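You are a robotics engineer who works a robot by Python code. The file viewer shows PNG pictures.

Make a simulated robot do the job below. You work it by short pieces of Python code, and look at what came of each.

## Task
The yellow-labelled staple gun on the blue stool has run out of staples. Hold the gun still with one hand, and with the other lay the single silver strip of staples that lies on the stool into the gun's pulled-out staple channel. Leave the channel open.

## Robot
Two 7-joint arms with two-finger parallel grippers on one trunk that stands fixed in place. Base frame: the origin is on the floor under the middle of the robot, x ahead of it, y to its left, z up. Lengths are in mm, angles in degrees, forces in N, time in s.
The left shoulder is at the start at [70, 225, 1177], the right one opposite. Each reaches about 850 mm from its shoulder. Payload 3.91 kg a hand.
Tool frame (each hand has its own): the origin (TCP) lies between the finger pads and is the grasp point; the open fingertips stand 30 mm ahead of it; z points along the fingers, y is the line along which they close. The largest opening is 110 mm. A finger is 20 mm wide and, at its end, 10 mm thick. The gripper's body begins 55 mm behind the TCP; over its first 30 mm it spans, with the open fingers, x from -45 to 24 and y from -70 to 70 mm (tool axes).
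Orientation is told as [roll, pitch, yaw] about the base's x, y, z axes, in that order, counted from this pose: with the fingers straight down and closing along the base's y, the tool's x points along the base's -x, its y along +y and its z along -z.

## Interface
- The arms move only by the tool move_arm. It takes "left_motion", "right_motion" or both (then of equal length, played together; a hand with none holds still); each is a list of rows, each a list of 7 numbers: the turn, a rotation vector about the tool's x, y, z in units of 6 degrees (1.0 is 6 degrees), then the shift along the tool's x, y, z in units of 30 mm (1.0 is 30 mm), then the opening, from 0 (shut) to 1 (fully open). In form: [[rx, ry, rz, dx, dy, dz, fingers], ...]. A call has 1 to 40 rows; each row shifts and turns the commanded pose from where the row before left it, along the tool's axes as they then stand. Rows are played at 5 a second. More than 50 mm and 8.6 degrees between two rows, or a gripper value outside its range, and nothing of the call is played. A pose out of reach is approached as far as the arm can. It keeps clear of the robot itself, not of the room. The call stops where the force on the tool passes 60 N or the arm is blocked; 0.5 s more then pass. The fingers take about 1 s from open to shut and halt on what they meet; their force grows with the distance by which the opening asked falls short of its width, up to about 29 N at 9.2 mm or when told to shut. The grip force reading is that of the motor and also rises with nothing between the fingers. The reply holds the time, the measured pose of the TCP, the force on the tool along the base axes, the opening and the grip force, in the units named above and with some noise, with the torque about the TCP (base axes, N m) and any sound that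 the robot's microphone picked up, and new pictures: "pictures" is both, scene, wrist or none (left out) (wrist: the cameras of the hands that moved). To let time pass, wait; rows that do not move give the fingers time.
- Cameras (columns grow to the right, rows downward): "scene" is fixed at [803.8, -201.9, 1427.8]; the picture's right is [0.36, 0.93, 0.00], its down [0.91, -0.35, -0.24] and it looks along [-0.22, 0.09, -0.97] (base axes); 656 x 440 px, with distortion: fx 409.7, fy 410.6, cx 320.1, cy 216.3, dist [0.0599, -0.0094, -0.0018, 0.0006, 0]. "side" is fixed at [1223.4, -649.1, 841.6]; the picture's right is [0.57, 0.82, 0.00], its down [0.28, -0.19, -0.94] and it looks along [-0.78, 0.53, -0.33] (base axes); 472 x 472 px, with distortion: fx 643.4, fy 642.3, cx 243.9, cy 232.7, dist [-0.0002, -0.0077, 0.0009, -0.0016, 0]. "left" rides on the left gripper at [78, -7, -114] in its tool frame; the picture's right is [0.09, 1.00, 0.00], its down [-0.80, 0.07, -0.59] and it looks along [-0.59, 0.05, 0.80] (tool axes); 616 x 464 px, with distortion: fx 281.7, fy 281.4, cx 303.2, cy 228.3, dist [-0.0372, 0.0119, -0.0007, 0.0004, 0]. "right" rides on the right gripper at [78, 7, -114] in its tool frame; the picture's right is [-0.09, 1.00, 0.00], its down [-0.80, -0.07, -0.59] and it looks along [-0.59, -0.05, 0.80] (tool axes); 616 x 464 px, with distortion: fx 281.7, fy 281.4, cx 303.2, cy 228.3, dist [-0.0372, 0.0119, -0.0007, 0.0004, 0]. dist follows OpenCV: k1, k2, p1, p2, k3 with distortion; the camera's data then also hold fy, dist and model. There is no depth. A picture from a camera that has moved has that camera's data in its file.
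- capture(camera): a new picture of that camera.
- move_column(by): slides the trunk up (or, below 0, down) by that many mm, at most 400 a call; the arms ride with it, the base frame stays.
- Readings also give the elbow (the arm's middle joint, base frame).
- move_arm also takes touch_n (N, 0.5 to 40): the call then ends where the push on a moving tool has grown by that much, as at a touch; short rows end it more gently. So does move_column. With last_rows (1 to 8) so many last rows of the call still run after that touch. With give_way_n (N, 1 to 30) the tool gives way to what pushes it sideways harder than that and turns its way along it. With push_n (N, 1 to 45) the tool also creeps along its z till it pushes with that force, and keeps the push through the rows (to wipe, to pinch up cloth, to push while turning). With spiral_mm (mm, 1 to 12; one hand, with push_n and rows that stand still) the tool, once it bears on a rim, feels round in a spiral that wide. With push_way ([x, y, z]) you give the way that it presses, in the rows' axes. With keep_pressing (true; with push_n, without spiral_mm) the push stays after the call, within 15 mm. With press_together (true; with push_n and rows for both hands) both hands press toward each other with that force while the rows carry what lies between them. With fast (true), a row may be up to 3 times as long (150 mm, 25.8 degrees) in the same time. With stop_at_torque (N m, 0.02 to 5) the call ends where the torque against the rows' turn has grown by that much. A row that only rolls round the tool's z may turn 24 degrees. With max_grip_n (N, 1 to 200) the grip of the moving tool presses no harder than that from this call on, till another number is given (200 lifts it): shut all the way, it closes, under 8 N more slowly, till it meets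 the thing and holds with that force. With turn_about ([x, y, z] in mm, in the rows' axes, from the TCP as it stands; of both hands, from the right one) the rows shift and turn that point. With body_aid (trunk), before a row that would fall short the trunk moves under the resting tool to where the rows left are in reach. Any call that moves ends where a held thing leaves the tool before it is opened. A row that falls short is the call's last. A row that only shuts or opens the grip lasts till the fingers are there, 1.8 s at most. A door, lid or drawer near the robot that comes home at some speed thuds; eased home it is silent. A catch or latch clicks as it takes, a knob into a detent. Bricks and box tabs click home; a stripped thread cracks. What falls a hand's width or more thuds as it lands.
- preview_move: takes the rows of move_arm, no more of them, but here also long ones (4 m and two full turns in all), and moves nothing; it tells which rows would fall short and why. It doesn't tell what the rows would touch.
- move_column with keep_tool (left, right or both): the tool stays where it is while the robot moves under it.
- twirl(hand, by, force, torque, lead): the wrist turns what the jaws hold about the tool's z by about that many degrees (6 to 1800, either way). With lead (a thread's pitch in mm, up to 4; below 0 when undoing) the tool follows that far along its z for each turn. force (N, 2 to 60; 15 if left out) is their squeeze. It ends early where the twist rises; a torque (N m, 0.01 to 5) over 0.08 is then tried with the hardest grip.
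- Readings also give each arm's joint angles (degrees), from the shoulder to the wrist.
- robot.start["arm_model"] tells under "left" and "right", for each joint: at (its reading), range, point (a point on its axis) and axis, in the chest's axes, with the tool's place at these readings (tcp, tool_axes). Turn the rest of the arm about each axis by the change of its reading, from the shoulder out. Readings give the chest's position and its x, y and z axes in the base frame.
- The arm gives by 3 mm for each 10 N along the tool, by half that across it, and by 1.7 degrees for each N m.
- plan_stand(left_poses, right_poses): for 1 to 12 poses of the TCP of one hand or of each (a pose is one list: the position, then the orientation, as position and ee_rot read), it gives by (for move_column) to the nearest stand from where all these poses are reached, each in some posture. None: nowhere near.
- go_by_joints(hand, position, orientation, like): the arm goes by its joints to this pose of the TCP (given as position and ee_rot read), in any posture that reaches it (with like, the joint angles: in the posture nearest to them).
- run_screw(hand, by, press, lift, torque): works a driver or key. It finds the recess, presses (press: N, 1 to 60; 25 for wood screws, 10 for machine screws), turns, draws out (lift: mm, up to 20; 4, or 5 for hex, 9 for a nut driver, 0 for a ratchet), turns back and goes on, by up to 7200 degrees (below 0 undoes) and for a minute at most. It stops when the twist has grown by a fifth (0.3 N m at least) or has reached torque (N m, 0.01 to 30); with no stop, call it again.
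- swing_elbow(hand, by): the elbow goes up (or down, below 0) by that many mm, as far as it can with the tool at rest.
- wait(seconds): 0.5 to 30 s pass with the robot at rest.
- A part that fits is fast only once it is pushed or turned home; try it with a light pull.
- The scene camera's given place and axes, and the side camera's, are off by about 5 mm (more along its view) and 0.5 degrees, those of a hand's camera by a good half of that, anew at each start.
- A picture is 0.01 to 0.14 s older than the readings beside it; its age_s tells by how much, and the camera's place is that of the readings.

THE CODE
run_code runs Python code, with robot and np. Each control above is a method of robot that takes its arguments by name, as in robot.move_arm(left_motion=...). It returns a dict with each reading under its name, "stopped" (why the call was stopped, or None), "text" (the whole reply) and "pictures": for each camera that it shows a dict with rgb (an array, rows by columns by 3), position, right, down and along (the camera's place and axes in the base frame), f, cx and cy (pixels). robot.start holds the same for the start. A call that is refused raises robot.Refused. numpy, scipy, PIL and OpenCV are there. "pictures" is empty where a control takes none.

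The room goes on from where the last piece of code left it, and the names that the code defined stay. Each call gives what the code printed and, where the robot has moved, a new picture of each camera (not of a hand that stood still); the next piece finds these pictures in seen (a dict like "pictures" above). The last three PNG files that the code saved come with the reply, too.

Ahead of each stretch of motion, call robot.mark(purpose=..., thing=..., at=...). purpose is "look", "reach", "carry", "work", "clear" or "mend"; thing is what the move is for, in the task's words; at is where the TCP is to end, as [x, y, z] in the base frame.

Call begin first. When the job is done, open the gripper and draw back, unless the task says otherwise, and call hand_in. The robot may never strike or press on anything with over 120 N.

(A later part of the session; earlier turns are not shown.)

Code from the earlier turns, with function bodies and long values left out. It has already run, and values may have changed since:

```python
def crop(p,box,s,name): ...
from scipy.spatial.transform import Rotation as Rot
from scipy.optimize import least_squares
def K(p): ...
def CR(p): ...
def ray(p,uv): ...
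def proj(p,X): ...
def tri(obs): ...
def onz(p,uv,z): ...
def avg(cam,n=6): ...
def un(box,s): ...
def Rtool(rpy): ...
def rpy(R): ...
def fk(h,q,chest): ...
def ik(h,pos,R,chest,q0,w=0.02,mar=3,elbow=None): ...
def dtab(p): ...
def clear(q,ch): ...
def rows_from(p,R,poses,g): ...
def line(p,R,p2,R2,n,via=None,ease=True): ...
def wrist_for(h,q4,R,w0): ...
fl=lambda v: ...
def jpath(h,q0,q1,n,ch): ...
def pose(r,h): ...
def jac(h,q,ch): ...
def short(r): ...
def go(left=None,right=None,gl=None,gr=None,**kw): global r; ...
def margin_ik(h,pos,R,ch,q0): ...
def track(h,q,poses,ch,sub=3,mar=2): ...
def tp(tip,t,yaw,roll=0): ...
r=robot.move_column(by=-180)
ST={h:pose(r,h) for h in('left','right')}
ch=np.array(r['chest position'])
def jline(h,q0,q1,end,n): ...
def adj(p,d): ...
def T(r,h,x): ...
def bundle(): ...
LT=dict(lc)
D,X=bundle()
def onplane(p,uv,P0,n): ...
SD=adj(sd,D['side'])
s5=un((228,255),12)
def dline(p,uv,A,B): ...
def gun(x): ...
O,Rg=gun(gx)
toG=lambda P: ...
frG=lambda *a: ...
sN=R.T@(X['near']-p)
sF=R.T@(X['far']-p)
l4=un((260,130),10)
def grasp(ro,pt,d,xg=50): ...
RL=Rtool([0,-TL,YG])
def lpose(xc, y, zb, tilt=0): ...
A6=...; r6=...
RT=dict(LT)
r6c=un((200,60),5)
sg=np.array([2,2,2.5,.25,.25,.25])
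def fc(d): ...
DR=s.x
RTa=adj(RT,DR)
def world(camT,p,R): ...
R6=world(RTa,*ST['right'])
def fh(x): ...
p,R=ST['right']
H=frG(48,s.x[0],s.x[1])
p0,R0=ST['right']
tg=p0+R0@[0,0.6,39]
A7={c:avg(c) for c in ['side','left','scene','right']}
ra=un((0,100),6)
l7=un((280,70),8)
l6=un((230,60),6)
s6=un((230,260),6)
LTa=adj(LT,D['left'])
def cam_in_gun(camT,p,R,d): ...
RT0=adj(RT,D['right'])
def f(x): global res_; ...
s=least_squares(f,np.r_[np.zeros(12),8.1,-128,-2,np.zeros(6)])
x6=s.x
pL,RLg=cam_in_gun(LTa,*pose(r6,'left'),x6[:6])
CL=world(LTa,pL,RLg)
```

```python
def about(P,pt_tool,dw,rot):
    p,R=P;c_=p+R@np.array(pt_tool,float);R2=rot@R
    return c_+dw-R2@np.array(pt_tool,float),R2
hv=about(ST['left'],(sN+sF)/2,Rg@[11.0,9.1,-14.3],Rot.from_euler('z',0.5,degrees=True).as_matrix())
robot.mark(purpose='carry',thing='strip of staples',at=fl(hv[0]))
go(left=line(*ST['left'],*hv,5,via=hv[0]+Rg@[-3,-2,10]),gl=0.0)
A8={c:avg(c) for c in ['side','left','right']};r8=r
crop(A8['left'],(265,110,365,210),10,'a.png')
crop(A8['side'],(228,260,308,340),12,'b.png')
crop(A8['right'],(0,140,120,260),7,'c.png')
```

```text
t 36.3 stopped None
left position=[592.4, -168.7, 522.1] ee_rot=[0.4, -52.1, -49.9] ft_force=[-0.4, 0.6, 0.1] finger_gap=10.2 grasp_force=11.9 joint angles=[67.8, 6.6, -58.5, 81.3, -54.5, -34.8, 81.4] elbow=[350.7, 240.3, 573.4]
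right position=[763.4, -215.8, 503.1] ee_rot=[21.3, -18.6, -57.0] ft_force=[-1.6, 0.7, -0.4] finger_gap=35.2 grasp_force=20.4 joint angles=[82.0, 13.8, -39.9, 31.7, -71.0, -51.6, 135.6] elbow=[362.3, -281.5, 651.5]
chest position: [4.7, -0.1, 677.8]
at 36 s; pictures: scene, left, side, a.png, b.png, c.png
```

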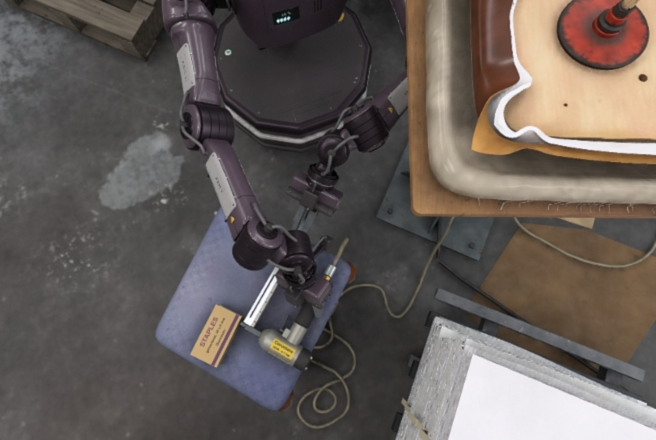

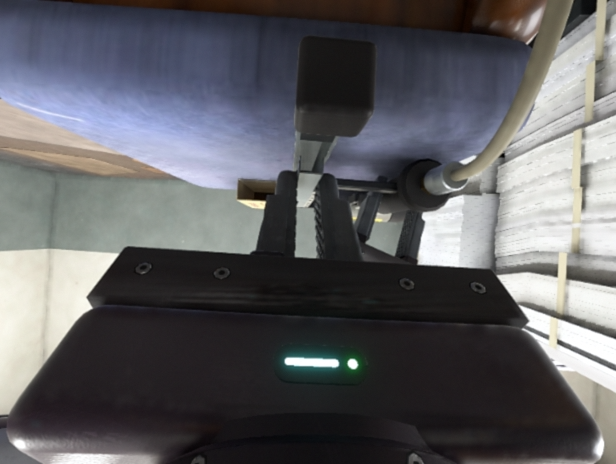

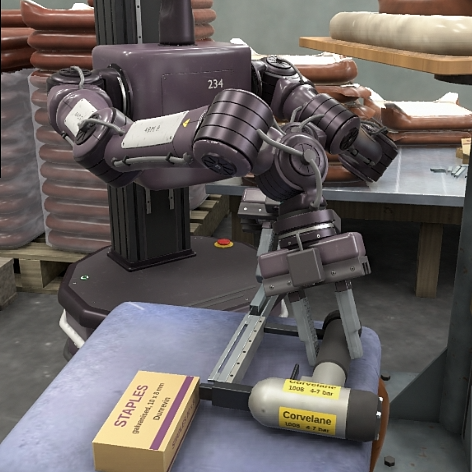

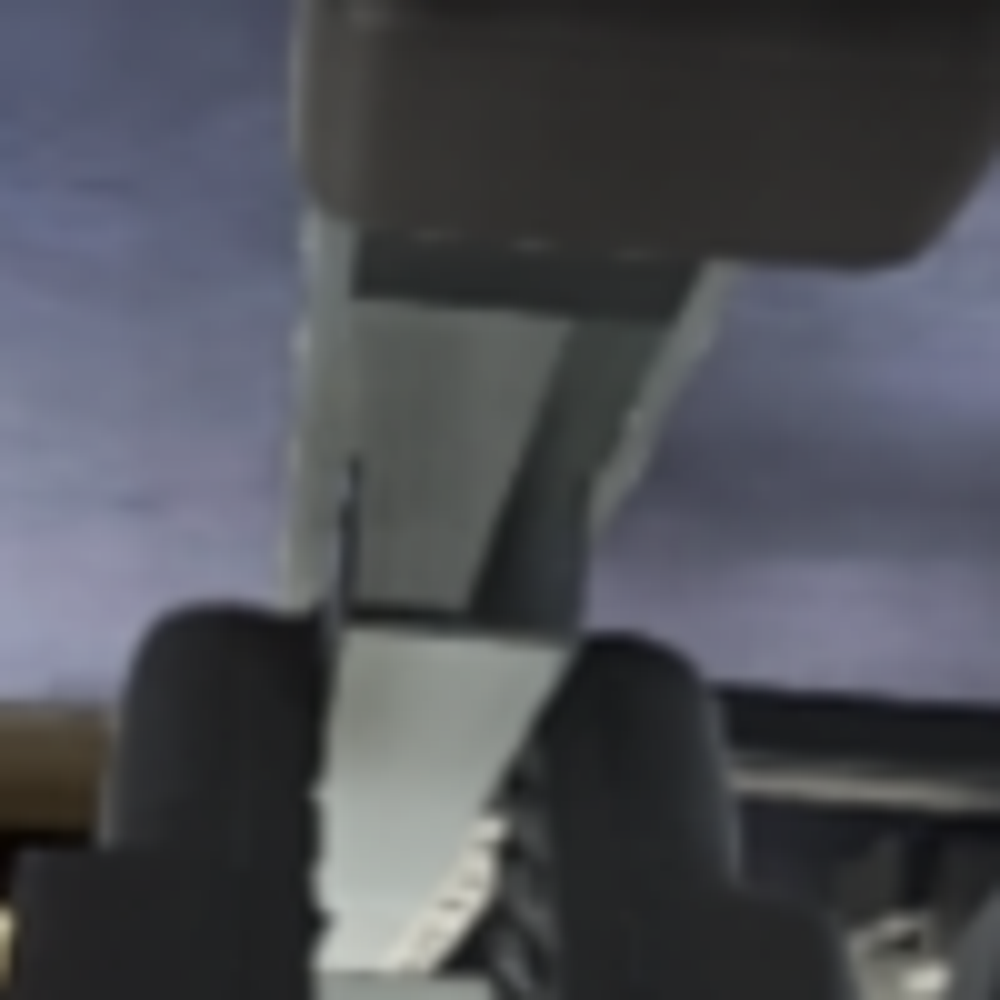

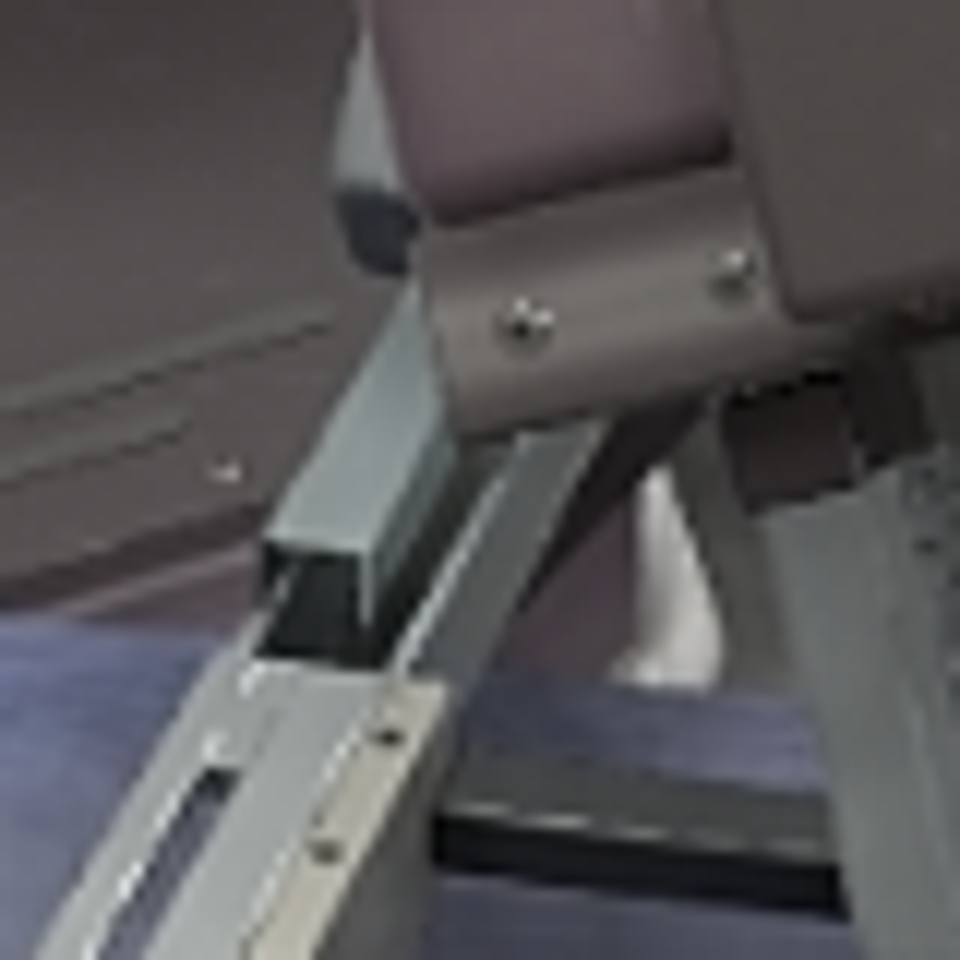

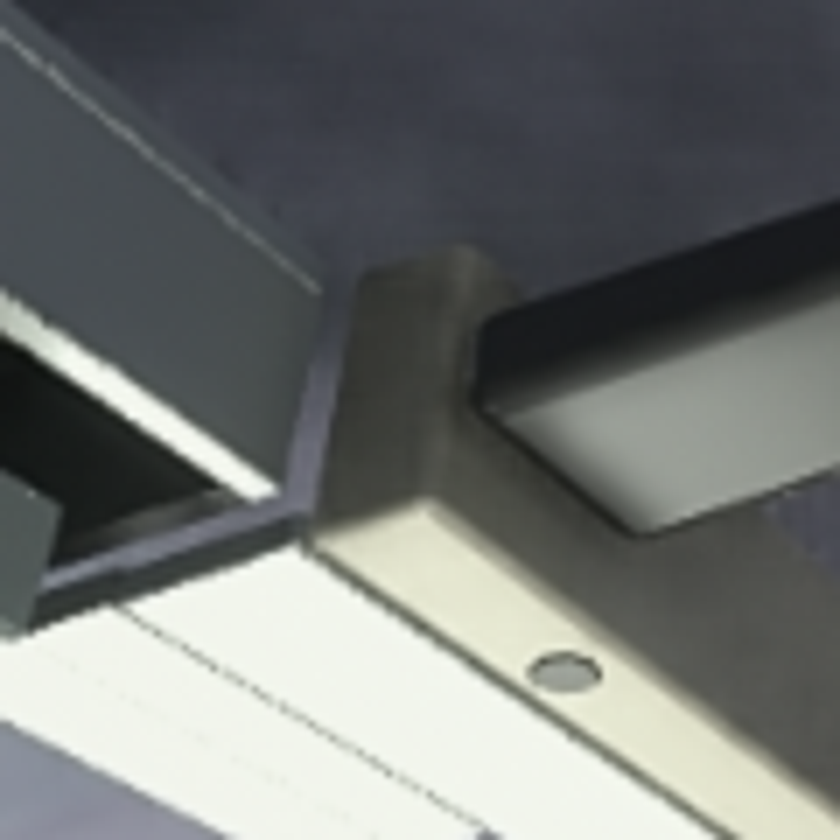

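```python
l8=un((265,110),10);s8=un((228,260),12);r8c=un((0,140),7);V=lambda *a:np.array(a,float)
sN2=sN+RL.T@Rg@V(1.0,.15,-.4);sF2=sF+RL.T@Rg@V(1.3,-.1,-.45)
O=frG(0.3,-0.5,0);Rg=Rot.from_euler('z',0.43,degrees=True).as_matrix()@Rg
def f(x):
    dL,dR,dS=x[:6],x[6:12],x[12:15];e=[];hw=7.6
    pL,RLg=cam_in_gun(LTa,*pose(r8,'left'),dL);pR,RRg=cam_in_gun(RT0,*pose(r8,'right'),dR)
    CL,CRr=world(LTa,pL,RLg),world(RT0,pR,RRg);CS=world(SD,-Rg.T@O+dS,Rg.T)
    N=pL+RLg@sN2;F=pL+RLg@sF2
    for p,cv,uvs,y in((CL,l8,[(300,250),(283,590)],-8.5),(CL,l8,[(735,275),(598,535)],8.5),(CL,l8,[(700,262),(595,475)],6.7),(CRr,r8c,[(0,310)],hw),(CS,s8,[(250,645),(285,585)],-hw),(CS,s8,[(400,665),(520,445)],hw)):
        for uv in uvs:e.append(2.5*dline(p,cv(*uv),V(0,y,0),V(-100,y,0)))
    for p,uv,P,w in((CL,l8(352,296),V(-125.3,-6.7,-.2),2),(CL,l8(672,322),V(-125.3,6.7,-.2),2),(CRr,r8c(263,495),V(0,hw,0),1.5),
        (CRr,r8c(22,637),F+[0,5.4,0],1),(CRr,r8c(64,508),F+[0,5.4,-8],1),(CS,s8(318,546),F,3),(CS,s8(366,622),F+[0,5.1,-8],2)):
        e+=list(w*(proj(p,P)[0]-uv))
    for uv in((250,660),(447,685)):e.append(2*dline(CS,s8(*uv),V(-.8,-10,3.3),V(-.8,10,3.3)))
    e+=list(dL/[2,2,2,.4,.4,.4])+list((dR-x6[6:12])/[2,2,2,.4,.4,.4])+list(dS/1)
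    global res_;res_=(N,F,pL+RLg@[10,0,30],np.degrees(np.arcsin(RLg[2,1])));return np.array(e)
s=least_squares(f,np.r_[np.zeros(6),x6[6:12],np.zeros(3)]);f(s.x);print(s.x,s.fun.round(1));print('near,far,padcorner,roll',res_)
```

```text
[ 0.09  0.34 -1.47 -0.06 -0.17  0.22  2.18  1.23 -0.66  0.04  0.01  0.27  0.17 -0.37 -0.26] [-3.2 -0.7  0.4  0.2  1.4  0.6  0.1 -0.8 -0.6  0.1  1.   0.   0.2 -2.1  0.6 -0.2 -0.4  0.6  0.4 -0.2  0.1 -0.5  0.1 -0.   0.4  0.2  0.6  0.   0.2
 -0.7 -0.2 -0.4  0.5 -0.2 -0.7  0.3 -0.2  0.3  0.1  0.2 -0.4 -0.3]
near,far,padcorner,roll (array([-119.21,   -0.61,   12.64]), array([-6.78, -0.34, 13.47]), array([-89.25,  -0.24,   5.93]), np.float64(-0.007150387820621427))
at 36 s; pictures: none, as the robot has not moved
```

```python
dn=about(ST['left'],[10,0,30],Rg@[-0.3,0.45,-4.9],Rot.from_rotvec(Rg[:,1]*np.radians(8)).as_matrix())
print(rpy(dn[1]))
L=line(*ST['left'],*dn,7)
q=track('left',r8['left_joint angles'],L,ch)[-1];pts=fk('left',q,ch)[2];print(q.round(0),pts[3:6].round(0),dtab(pts[4]))
pv=robot.preview_move(left_motion=rows_from(*ST['left'],L,0))['text'];print(pv)
if pv=='every row is in reach' and np.hypot(dtab(pts[4]),max(0,757-pts[4][2]))>85:
    robot.mark(purpose='carry',thing='strip of staples',at=fl(dn[0]))
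    go(left=L,gl=0.0,touch_n=2.5)
A9={c:avg(c) for c in ['side','left','right']};r9=r
crop(A9['left'],(265,110,365,210),10,'a.png')
crop(A9['side'],(228,260,308,340),12,'b.png')
crop(A9['right'],(0,140,120,260),7,'c.png')
```

```text
[  0.02 -44.   -49.43]
[ 72.   1. -58.  71. -65. -34.  85.] [[359. 212. 596.]
 [510.  -9. 697.]
 [508. -71. 655.]] 78.51791389141397
every row is in reach
t 38.3 stopped None
left position=[596.4, -171.7, 519.2] ee_rot=[0.2, -43.7, -49.6] ft_force=[-0.3, -0.3, 0.0] finger_gap=10.2 grasp_force=12.3 joint angles=[72.8, 0.6, -57.3, 71.5, -65.3, -34.2, 85.5] elbow=[358.2, 210.5, 597.4]
right position=[763.5, -215.8, 503.1] ee_rot=[21.3, -18.6, -57.0] ft_force=[-1.7, -0.1, -0.4] finger_gap=35.2 grasp_force=19.8 joint angles=[82.0, 13.8, -39.9, 31.6, -71.0, -51.6, 135.6] elbow=[362.3, -281.5, 651.5]
chest position: [4.7, -0.2, 677.8]
at 38 s; pictures: scene, left, side, a.png, b.png, c.png
```

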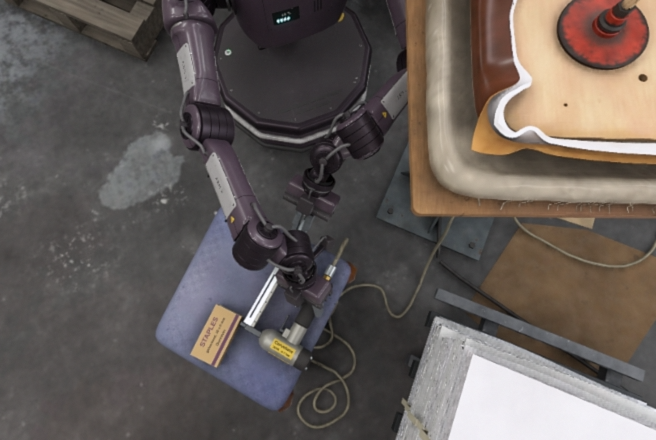

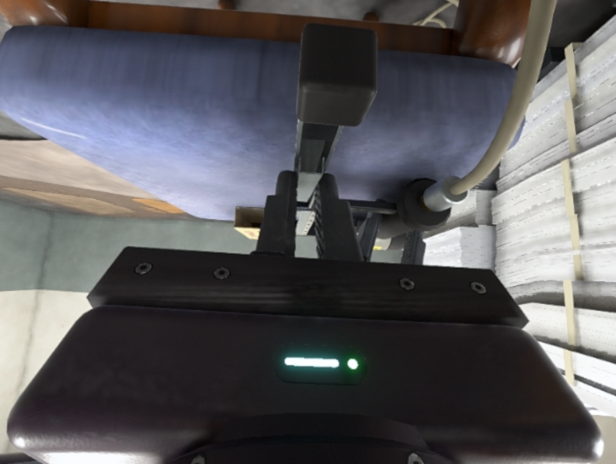

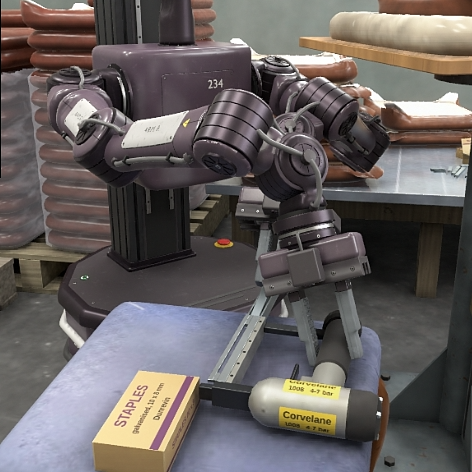

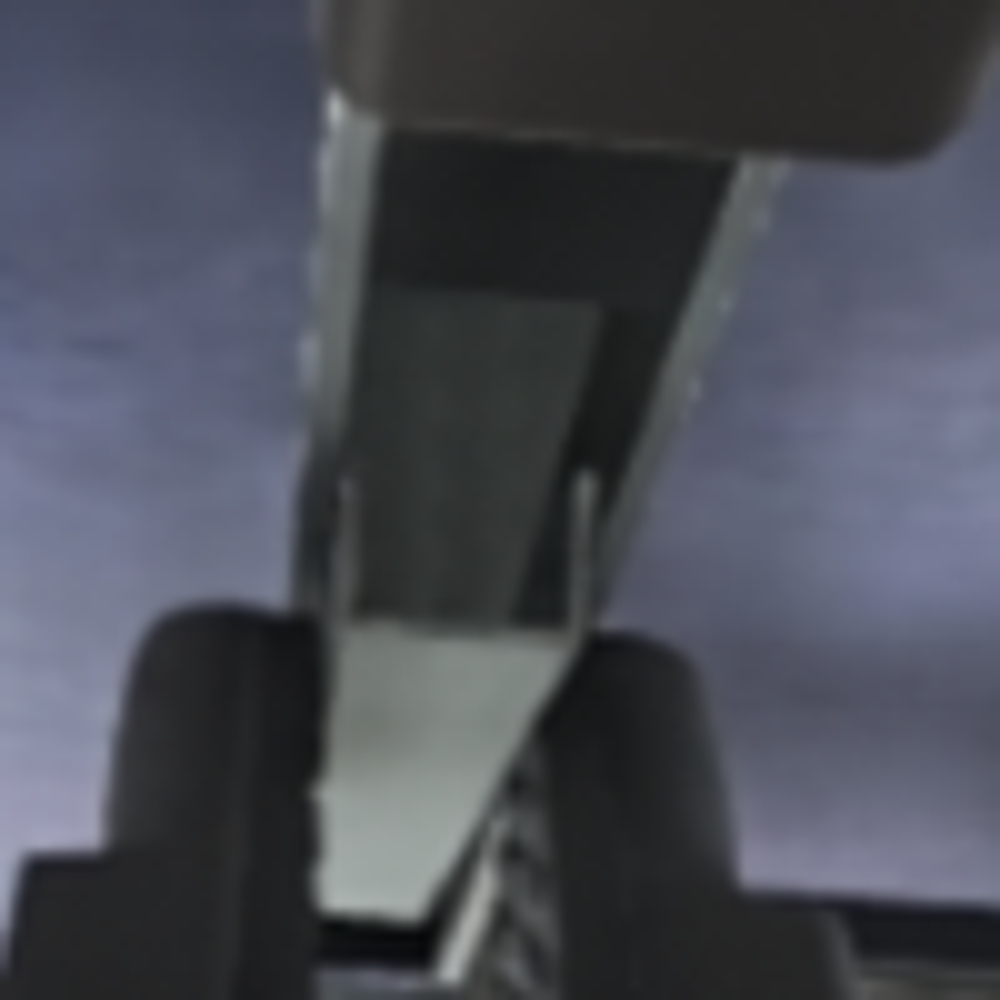

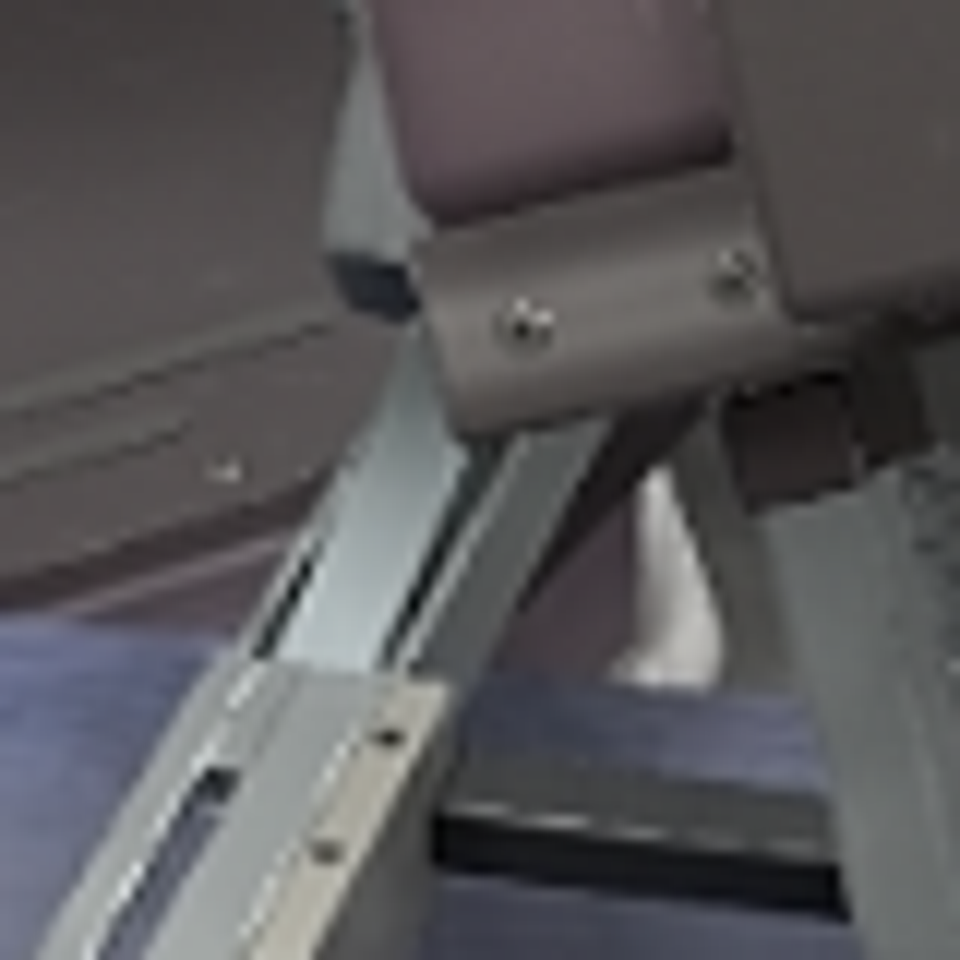

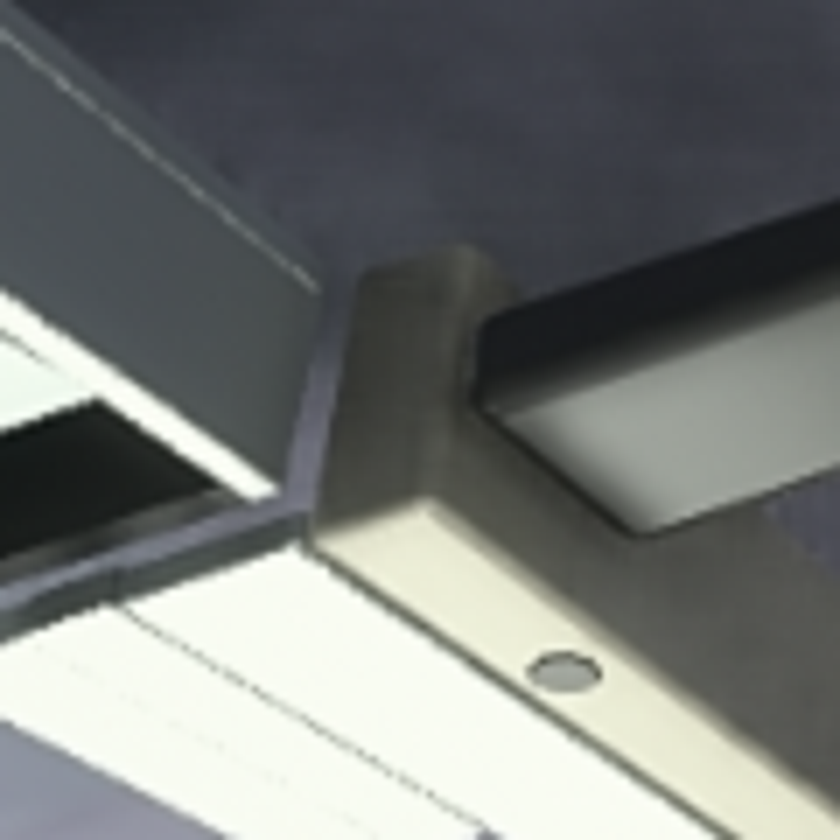

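```python
def f(x):
    e=[];pL,RLg=cam_in_gun(LTa,*pose(r9,'left'),x);CL=world(LTa,pL,RLg);CS=world(SD,-Rg.T@O+[.17,-.37,-.26],Rg.T)
    N=pL+RLg@sN2;F=pL+RLg@sF2
    for uvs,y in(([(322,140),(292,590)],-8.5),([(788,175),(610,605)],8.5),([(737,165),(600,520)],6.7),([(386,130),(350,440)],-6.7),([(450,975)],7.6)):
        for uv in uvs:e.append(2.5*dline(CL,l8(*uv),V(0,y,0),V(-100,y,0)))
    for uv,P in((l8(369,286),V(-125.3,-6.7,-.2)),(l8(682,308),V(-125.3,6.7,-.2))):e+=list(2*(proj(CL,P)[0]-uv))
    for uv,y in(((281,650),-5.4),((372,665),5.4)):e.append(2*dline(CS,s8(*uv),N+[0,y,0],F+[0,y,0]))
    e+=list((x-[.09,.34,-1.2,0,-.17,.1])/[1,1,1,.3,.3,.3])
    global res_;res_=(N,F,pL+RLg@[10,0,30]);return np.array(e)
s=least_squares(f,np.zeros(6));f(s.x);print(s.x,s.fun.round(1));print(res_)
```

```text
[ 1.5  -1.14 -1.78 -0.05 -0.48  0.15] [-3.1 -0.7  1.9  0.3  0.5 -1.3  0.5  0.9 -0.2 -0.8 -0.6 -0.5  0.9 -0.4  1.3  1.4 -1.5 -0.6 -0.2 -1.   0.2]
(array([-115.54,   -1.06,   11.35]), array([-4.11, -0.71, -3.64]), array([-86.83,  -0.68,   0.49]))
at 38 s; pictures: none, as the robot has not moved
```

```python
P_=(ST['left'][0]+Rg@[-0.7,0.8,0],ST['left'][1])
robot.mark(purpose='carry',thing='strip of staples',at=fl(P_[0]))
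go(left=[P_]*5,gl=[0,0,0.17,0.17,0.17])
A10={c:avg(c) for c in ['side','left','right','scene']};r10=r
crop(np.clip(A10['left']['rgb']*1.6,0,255).astype(np.uint8),(265,110,365,220),9,'a.png')
crop(A10['side'],(228,260,308,340),12,'b.png')
crop(A10['right'],(0,140,120,260),7,'c.png')
```

```text
t 39.8 stopped None
left position=[596.3, -170.4, 519.1] ee_rot=[0.2, -43.6, -49.6] ft_force=[0.5, -0.4, 0.1] finger_gap=18.5 grasp_force=0.1 joint angles=[72.8, 0.7, -57.2, 71.6, -65.5, -34.1, 85.5] elbow=[358.4, 212.5, 598.7]
right position=[763.5, -215.8, 503.1] ee_rot=[21.3, -18.6, -57.0] ft_force=[-1.2, 1.2, -0.3] finger_gap=35.2 grasp_force=20.0 joint angles=[82.0, 13.8, -39.9, 31.6, -71.0, -51.6, 135.6] elbow=[362.3, -281.5, 651.5]
chest position: [4.7, -0.2, 677.8]
at 40 s; pictures: scene, left, side, a.png, b.png, c.png
```

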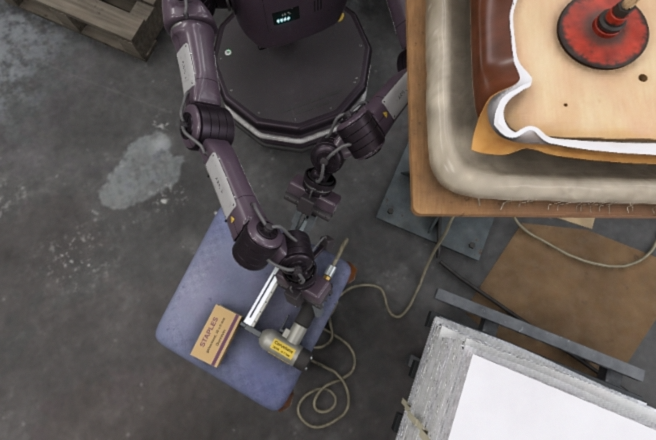

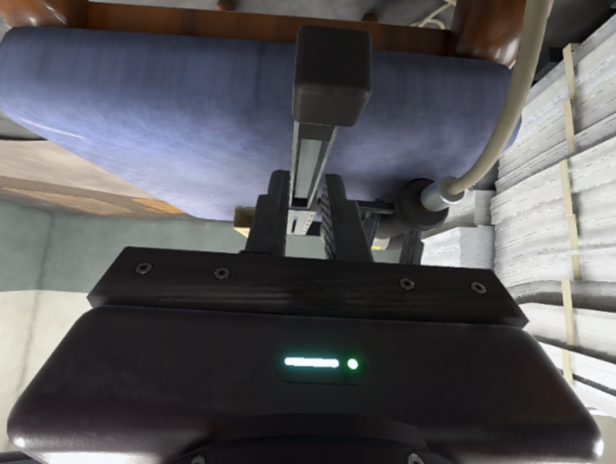

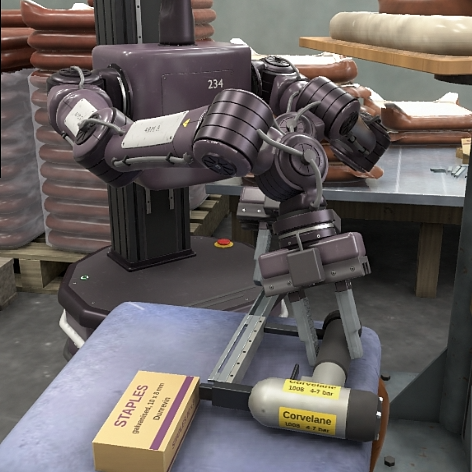

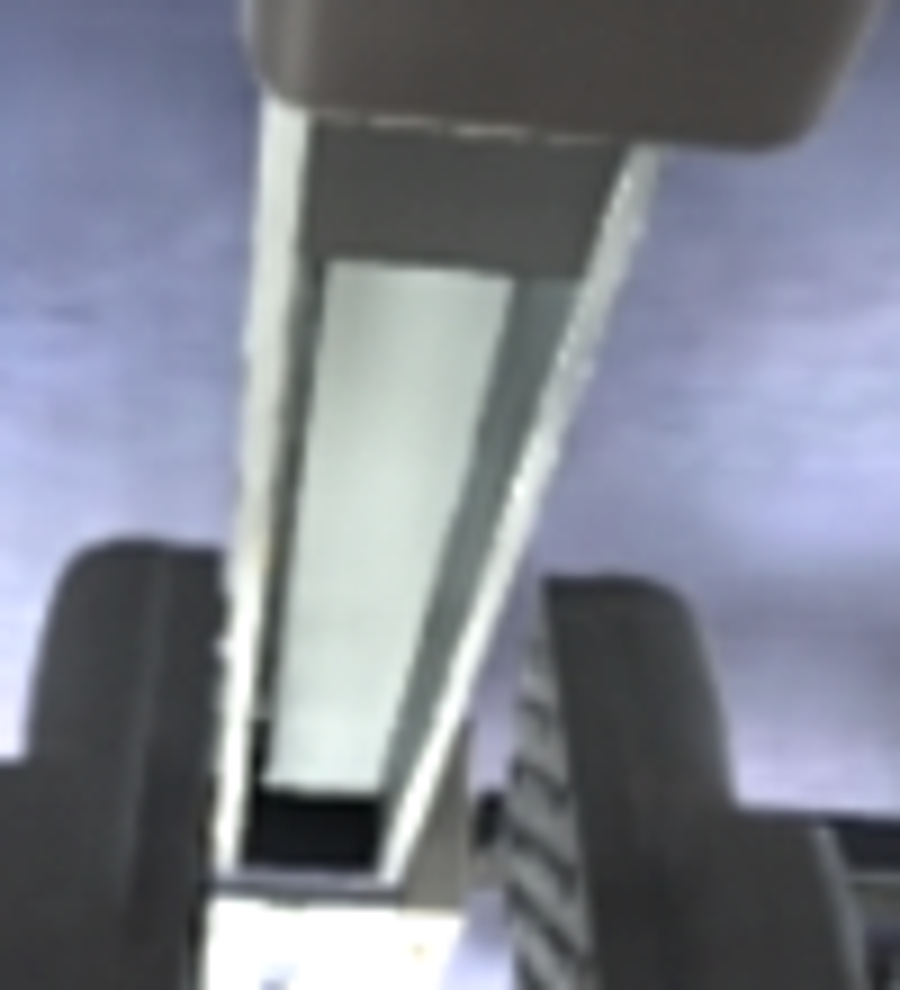

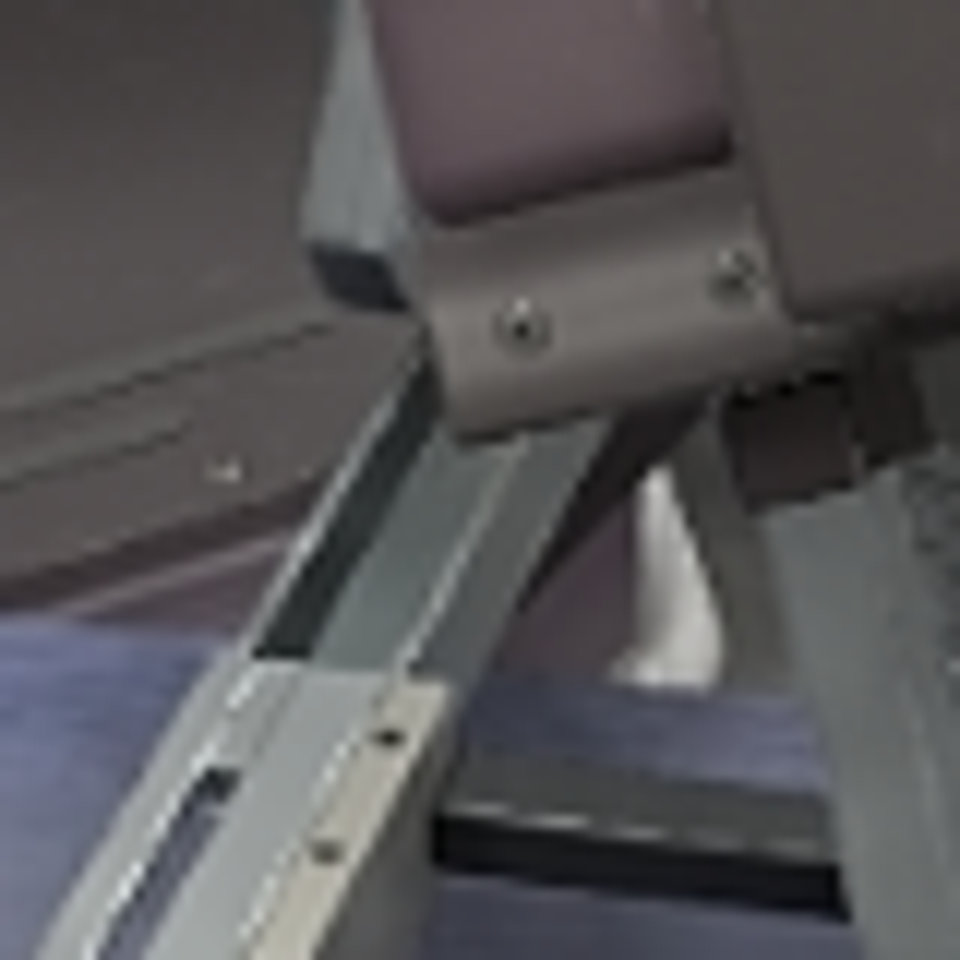

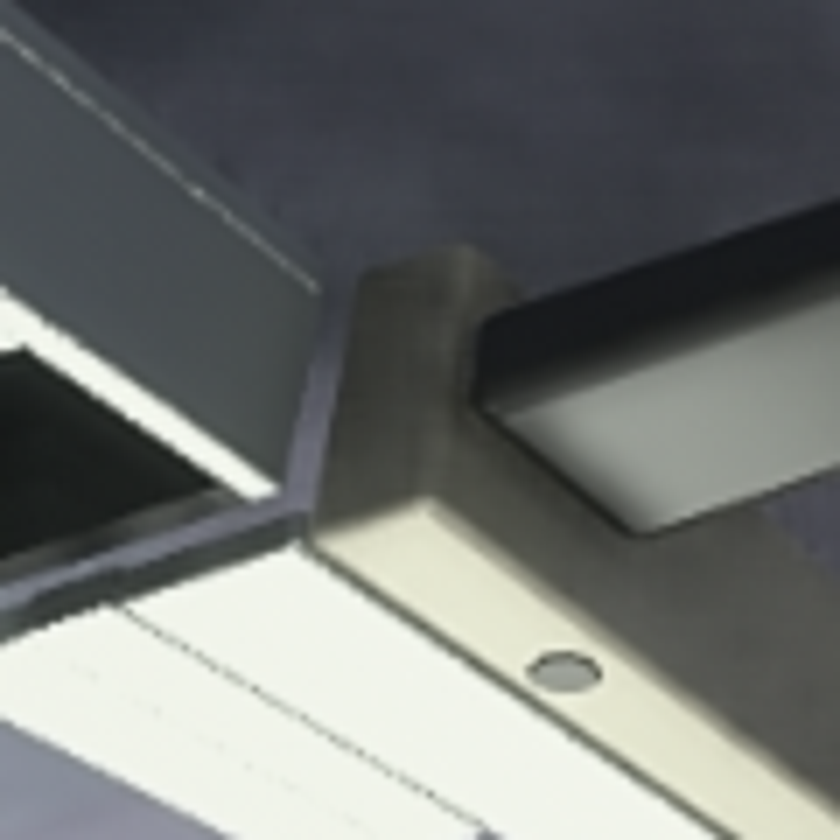

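```python
p0,R0=ST['left'];endL=(V(495,-145,540),Rtool([0,-56,-48]))
LL=line(p0,R0,*endL,10,via=p0+V(-15,15,42))
ok=True
for q in track('left',r10['left_joint angles'],LL,ch):
    pts=fk('left',q,ch)[2];cl=min(np.hypot(dtab(P),max(0,757-P[2])) for P in [pts[3]+(pts[4]-pts[3])*s for s in np.linspace(0,1,10)])
    print(q.round(0),pts[3].round(0),pts[4].round(0),round(cl));ok&=cl>80
pr,Rr=ST['right'];upR=(pr-35*Rr[:,2],Rr);endR=(V(700,-330,600),Rtool([35,-27,-64]))
LR=[ST['right']]*3+line(pr,Rr,*upR,3,ease=False)+line(*upR,*endR,8,via=upR[0]+V(-20,-5,50))
gR=[.42]*6+list(np.linspace(.42,.9,8))
print([toG(p+R@[10,-55*g_-10,30]).round(0).tolist() for (p,R),g_ in zip(LR,gR)][5:])
pv=robot.preview_move(left_motion=rows_from(*ST['left'],LL+[endL]*len(LR),.5),right_motion=rows_from(*ST['right'],[ST['right']]*10+LR,.5))['text'];print(pv)
if ok and pv=='every row is in reach':
    robot.mark(purpose='clear',thing='strip of staples',at=fl(endL[0]))
    go(left=LL,gl=[.17,.17]+list(np.linspace(.25,.9,8)))
    robot.mark(purpose='clear',thing='staple gun',at=fl(endR[0]))
    go(right=LR,gr=gR)
    A11={c:avg(c) for c in ['side','left','right','scene']}
    crop(A11['scene'],(180,190,370,390),5,'a.png')
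    crop(A11['side'],(228,255,308,335),12,'b.png')
```

```text
[ 72.   1. -57.  73. -65. -34.  86.] [359. 216. 595.] [506.  -4. 700.] 91
[ 72.   3. -57.  75. -65. -35.  87.] [358. 222. 593.] [501.   0. 703.] 87
[ 71.   4. -56.  79. -65. -36.  88.] [357. 229. 589.] [493.   6. 706.] 84
[ 70.   5. -56.  82. -65. -37.  89.] [356. 236. 584.] [483.  12. 706.] 83
[ 69.   7. -55.  87. -65. -38.  91.] [353. 244. 578.] [470.  17. 705.] 83
[ 67.   8. -55.  91. -64. -39.  92.] [350. 253. 571.] [456.  23. 702.] 86
[ 65.  10. -55.  96. -64. -41.  94.] [346. 261. 563.] [441.  28. 698.] 90
[ 64.  11. -56. 100. -63. -43.  95.] [341. 268. 555.] [426.  32. 692.] 96
[ 62.  13. -56. 104. -62. -44.  96.] [337. 274. 548.] [413.  35. 685.] 102
[ 61.  13. -57. 106. -61. -46.  96.] [334. 279. 543.] [402.  38. 680.] 107
[[29.0, 66.0, 3.0], [28.0, 63.0, 11.0], [30.0, 54.0, 20.0], [34.0, 41.0, 29.0], [42.0, 23.0, 39.0], [54.0, 3.0, 46.0], [69.0, -20.0, 51.0], [83.0, -41.0, 54.0], [95.0, -58.0, 55.0]]
every row is in reach
t 42.3 stopped None
left position=[496.7, -146.1, 539.3] ee_rot=[0.4, -56.0, -48.3] ft_force=[0.5, 0.2, 0.3] finger_gap=99.0 grasp_force=0.0 joint angles=[61.7, 13.6, -57.3, 107.0, -61.2, -46.1, 96.7] elbow=[335.3, 281.5, 546.1]
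right position=[763.5, -215.9, 503.1] ee_rot=[21.3, -18.4, -57.0] ft_force=[-0.5, 0.1, 0.2] finger_gap=35.2 grasp_force=20.6 joint angles=[81.9, 13.8, -39.9, 31.6, -70.8, -51.5, 135.4] elbow=[364.7, -283.8, 649.6]
chest position: [3.2, -0.3, 677.0]
t 46.0 stopped None
left position=[496.4, -146.2, 539.6] ee_rot=[0.3, -55.9, -48.2] ft_force=[0.8, 0.0, -0.6] finger_gap=99.0 grasp_force=0.1 joint angles=[61.8, 13.5, -57.1, 106.9, -61.5, -46.0, 96.9] elbow=[333.7, 279.3, 548.8]
right position=[699.2, -331.2, 600.1] ee_rot=[35.2, -26.9, -64.3] ft_force=[-0.8, 0.1, 0.6] finger_gap=98.9 grasp_force=0.0 joint angles=[77.9, 43.0, -42.9, 72.9, -81.0, -40.6, 154.6] elbow=[297.0, -419.2, 644.8]
chest position: [3.5, -1.2, 676.7]
at 46 s; pictures: scene, right, left, side, a.png, b.png
```

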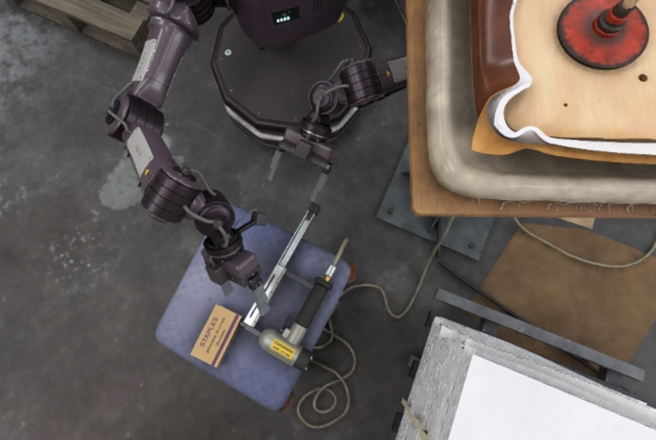

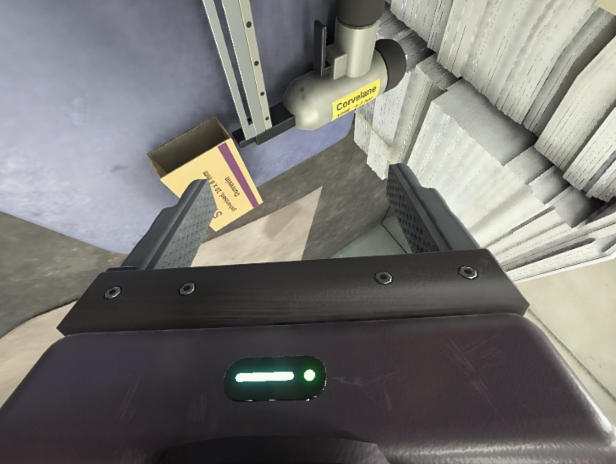

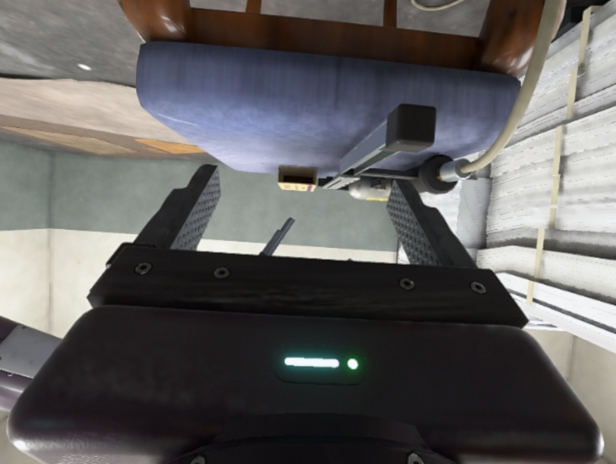

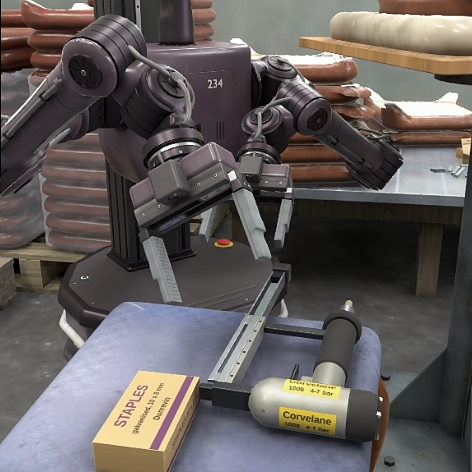

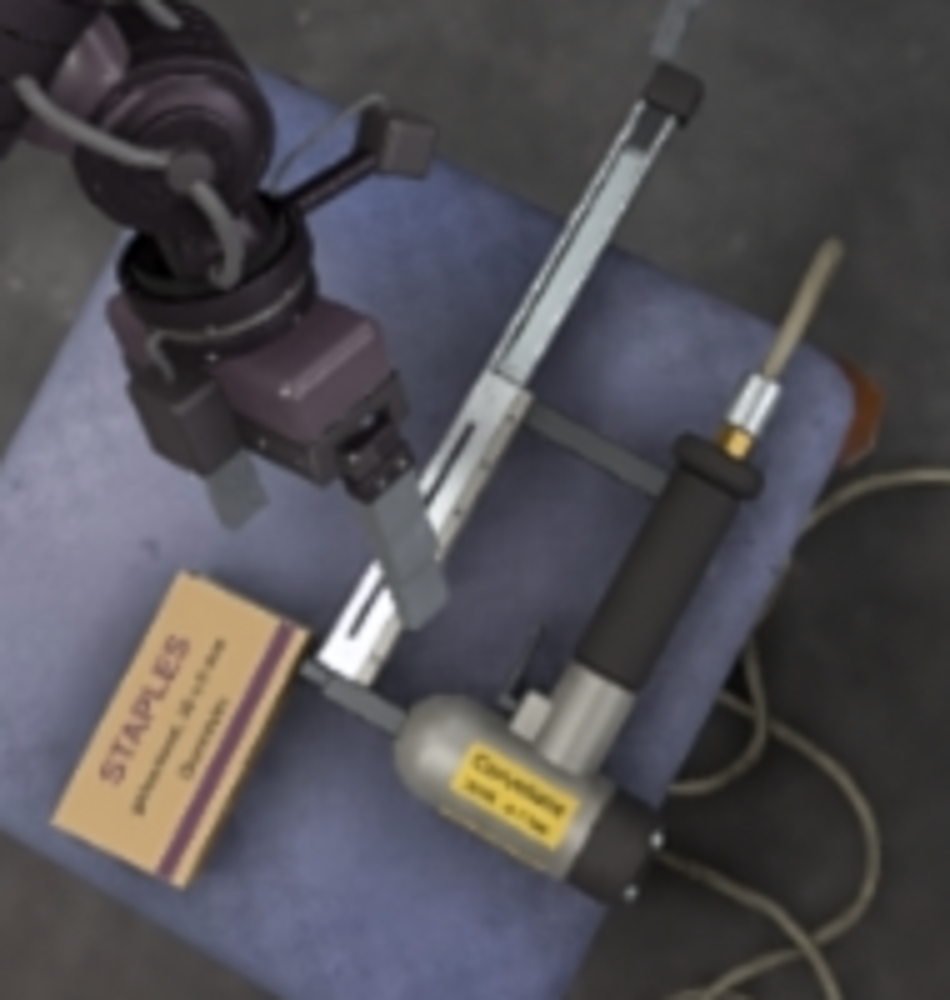

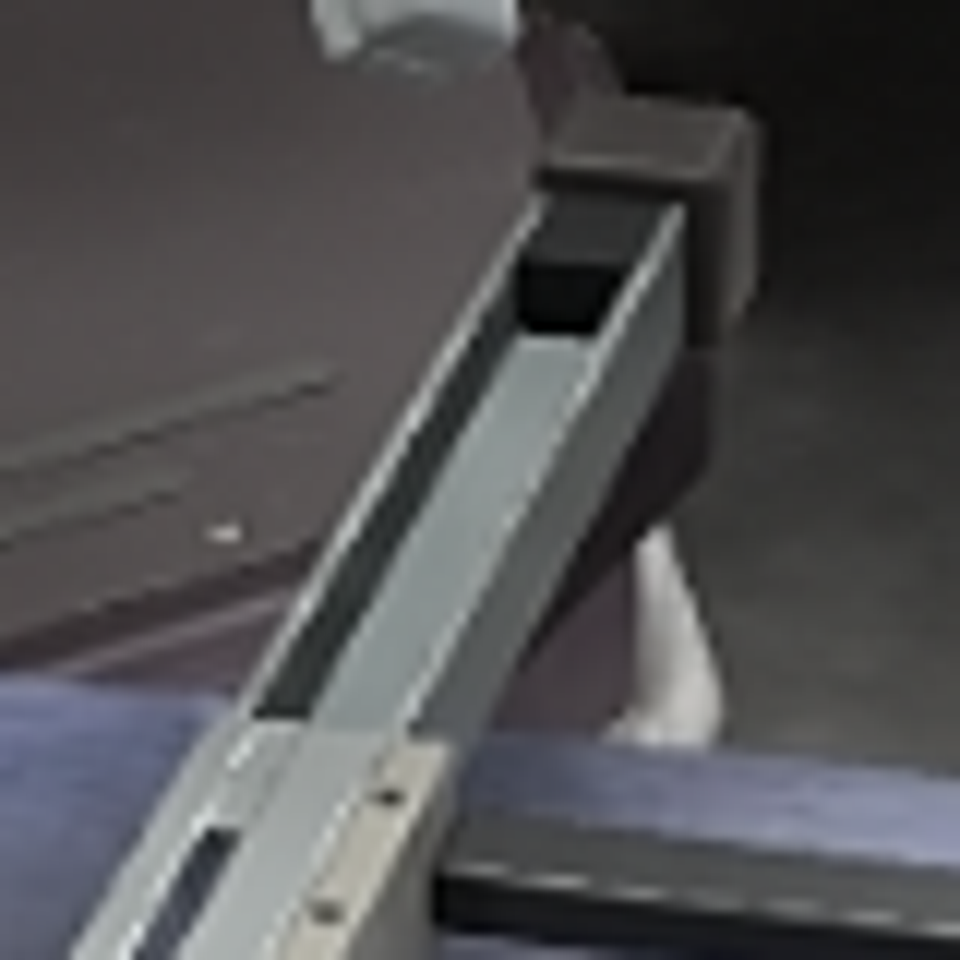

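```python
p0,R0=ST['left'];endL=(V(425,-125,540),Rtool([0,-60,-50]))
LL=line(p0,R0,*endL,6);ok=True
for q in track('left',r['left_joint angles'],LL,ch):
    pts=fk('left',q,ch)[2];cl=min(np.hypot(dtab(P),max(0,757-P[2])) for A_,B_ in((pts[3],pts[4]),(pts[1],pts[3])) for P in [A_+(B_-A_)*s for s in np.linspace(0,1,10)])
    print(q.round(0),pts[3].round(0),pts[4].round(0),round(cl));ok&=cl>85
pv=robot.preview_move(left_motion=rows_from(*ST['left'],LL,.9))['text'];print(pv)
if ok and pv=='every row is in reach':
    robot.mark(purpose='clear',thing='staple gun',at=fl(endL[0]))
    go(left=LL,gl=.9)
crop(avg('side'),(228,255,308,335),10,'b.png')
```

```text
[ 61.  14. -57. 109. -61. -46.  97.] [332. 284. 542.] [395.  41. 679.] 108
[ 60.  16. -57. 112. -61. -47.  98.] [329. 289. 538.] [384.  46. 677.] 110
[ 59.  17. -57. 115. -61. -48.  99.] [325. 296. 534.] [371.  52. 675.] 112
[ 58.  18. -57. 118. -61. -49. 100.] [321. 302. 530.] [358.  57. 672.] 114
[ 57.  19. -58. 121. -61. -50. 100.] [317. 307. 526.] [347.  62. 670.] 115
[ 56.  20. -58. 123. -61. -50. 101.] [315. 311. 524.] [339.  65. 668.] 117
every row is in reach
t 47.6 stopped None
left position=[426.8, -125.3, 540.4] ee_rot=[0.1, -60.2, -50.1] ft_force=[-0.7, 0.2, 0.6] finger_gap=99.0 grasp_force=0.1 joint angles=[56.2, 20.1, -58.0, 123.7, -60.0, -50.7, 100.4] elbow=[313.6, 310.1, 527.0]
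right position=[699.3, -331.3, 600.1] ee_rot=[35.2, -26.9, -64.3] ft_force=[0.1, 0.0, -0.2] finger_gap=98.9 grasp_force=0.0 joint angles=[77.8, 43.0, -42.9, 72.9, -80.8, -40.6, 154.5] elbow=[297.0, -419.2, 644.8]
chest position: [3.0, -1.6, 678.2]
at 48 s; pictures: scene, left, side, b.png
```

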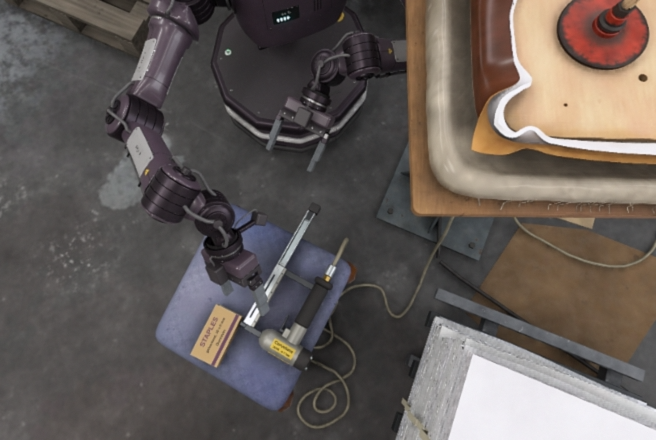

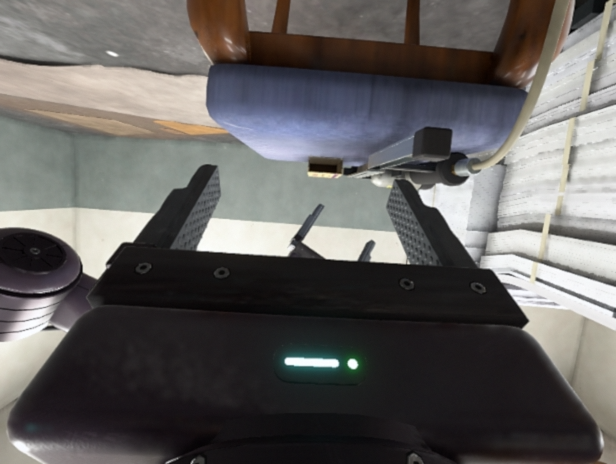

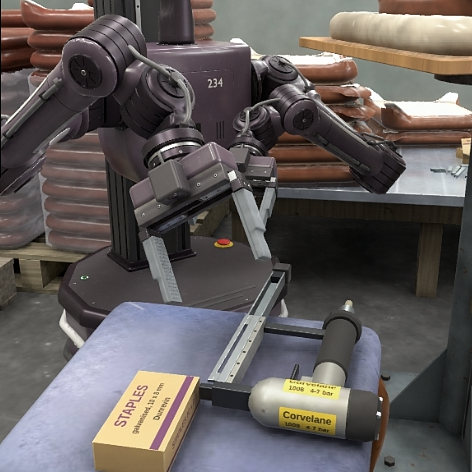

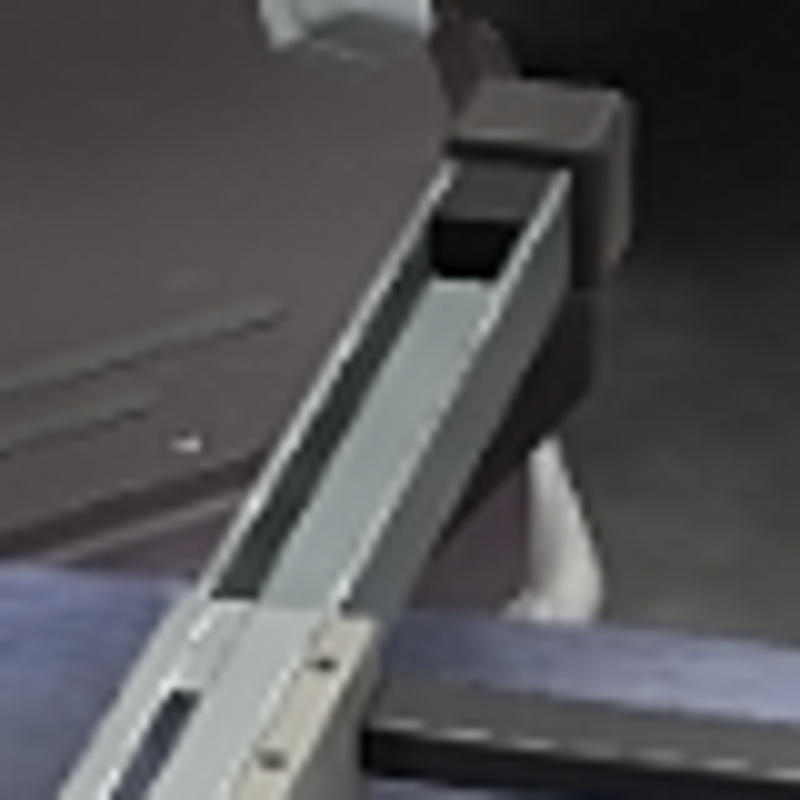

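Request:
hand_in()

```text
Handed in.
```

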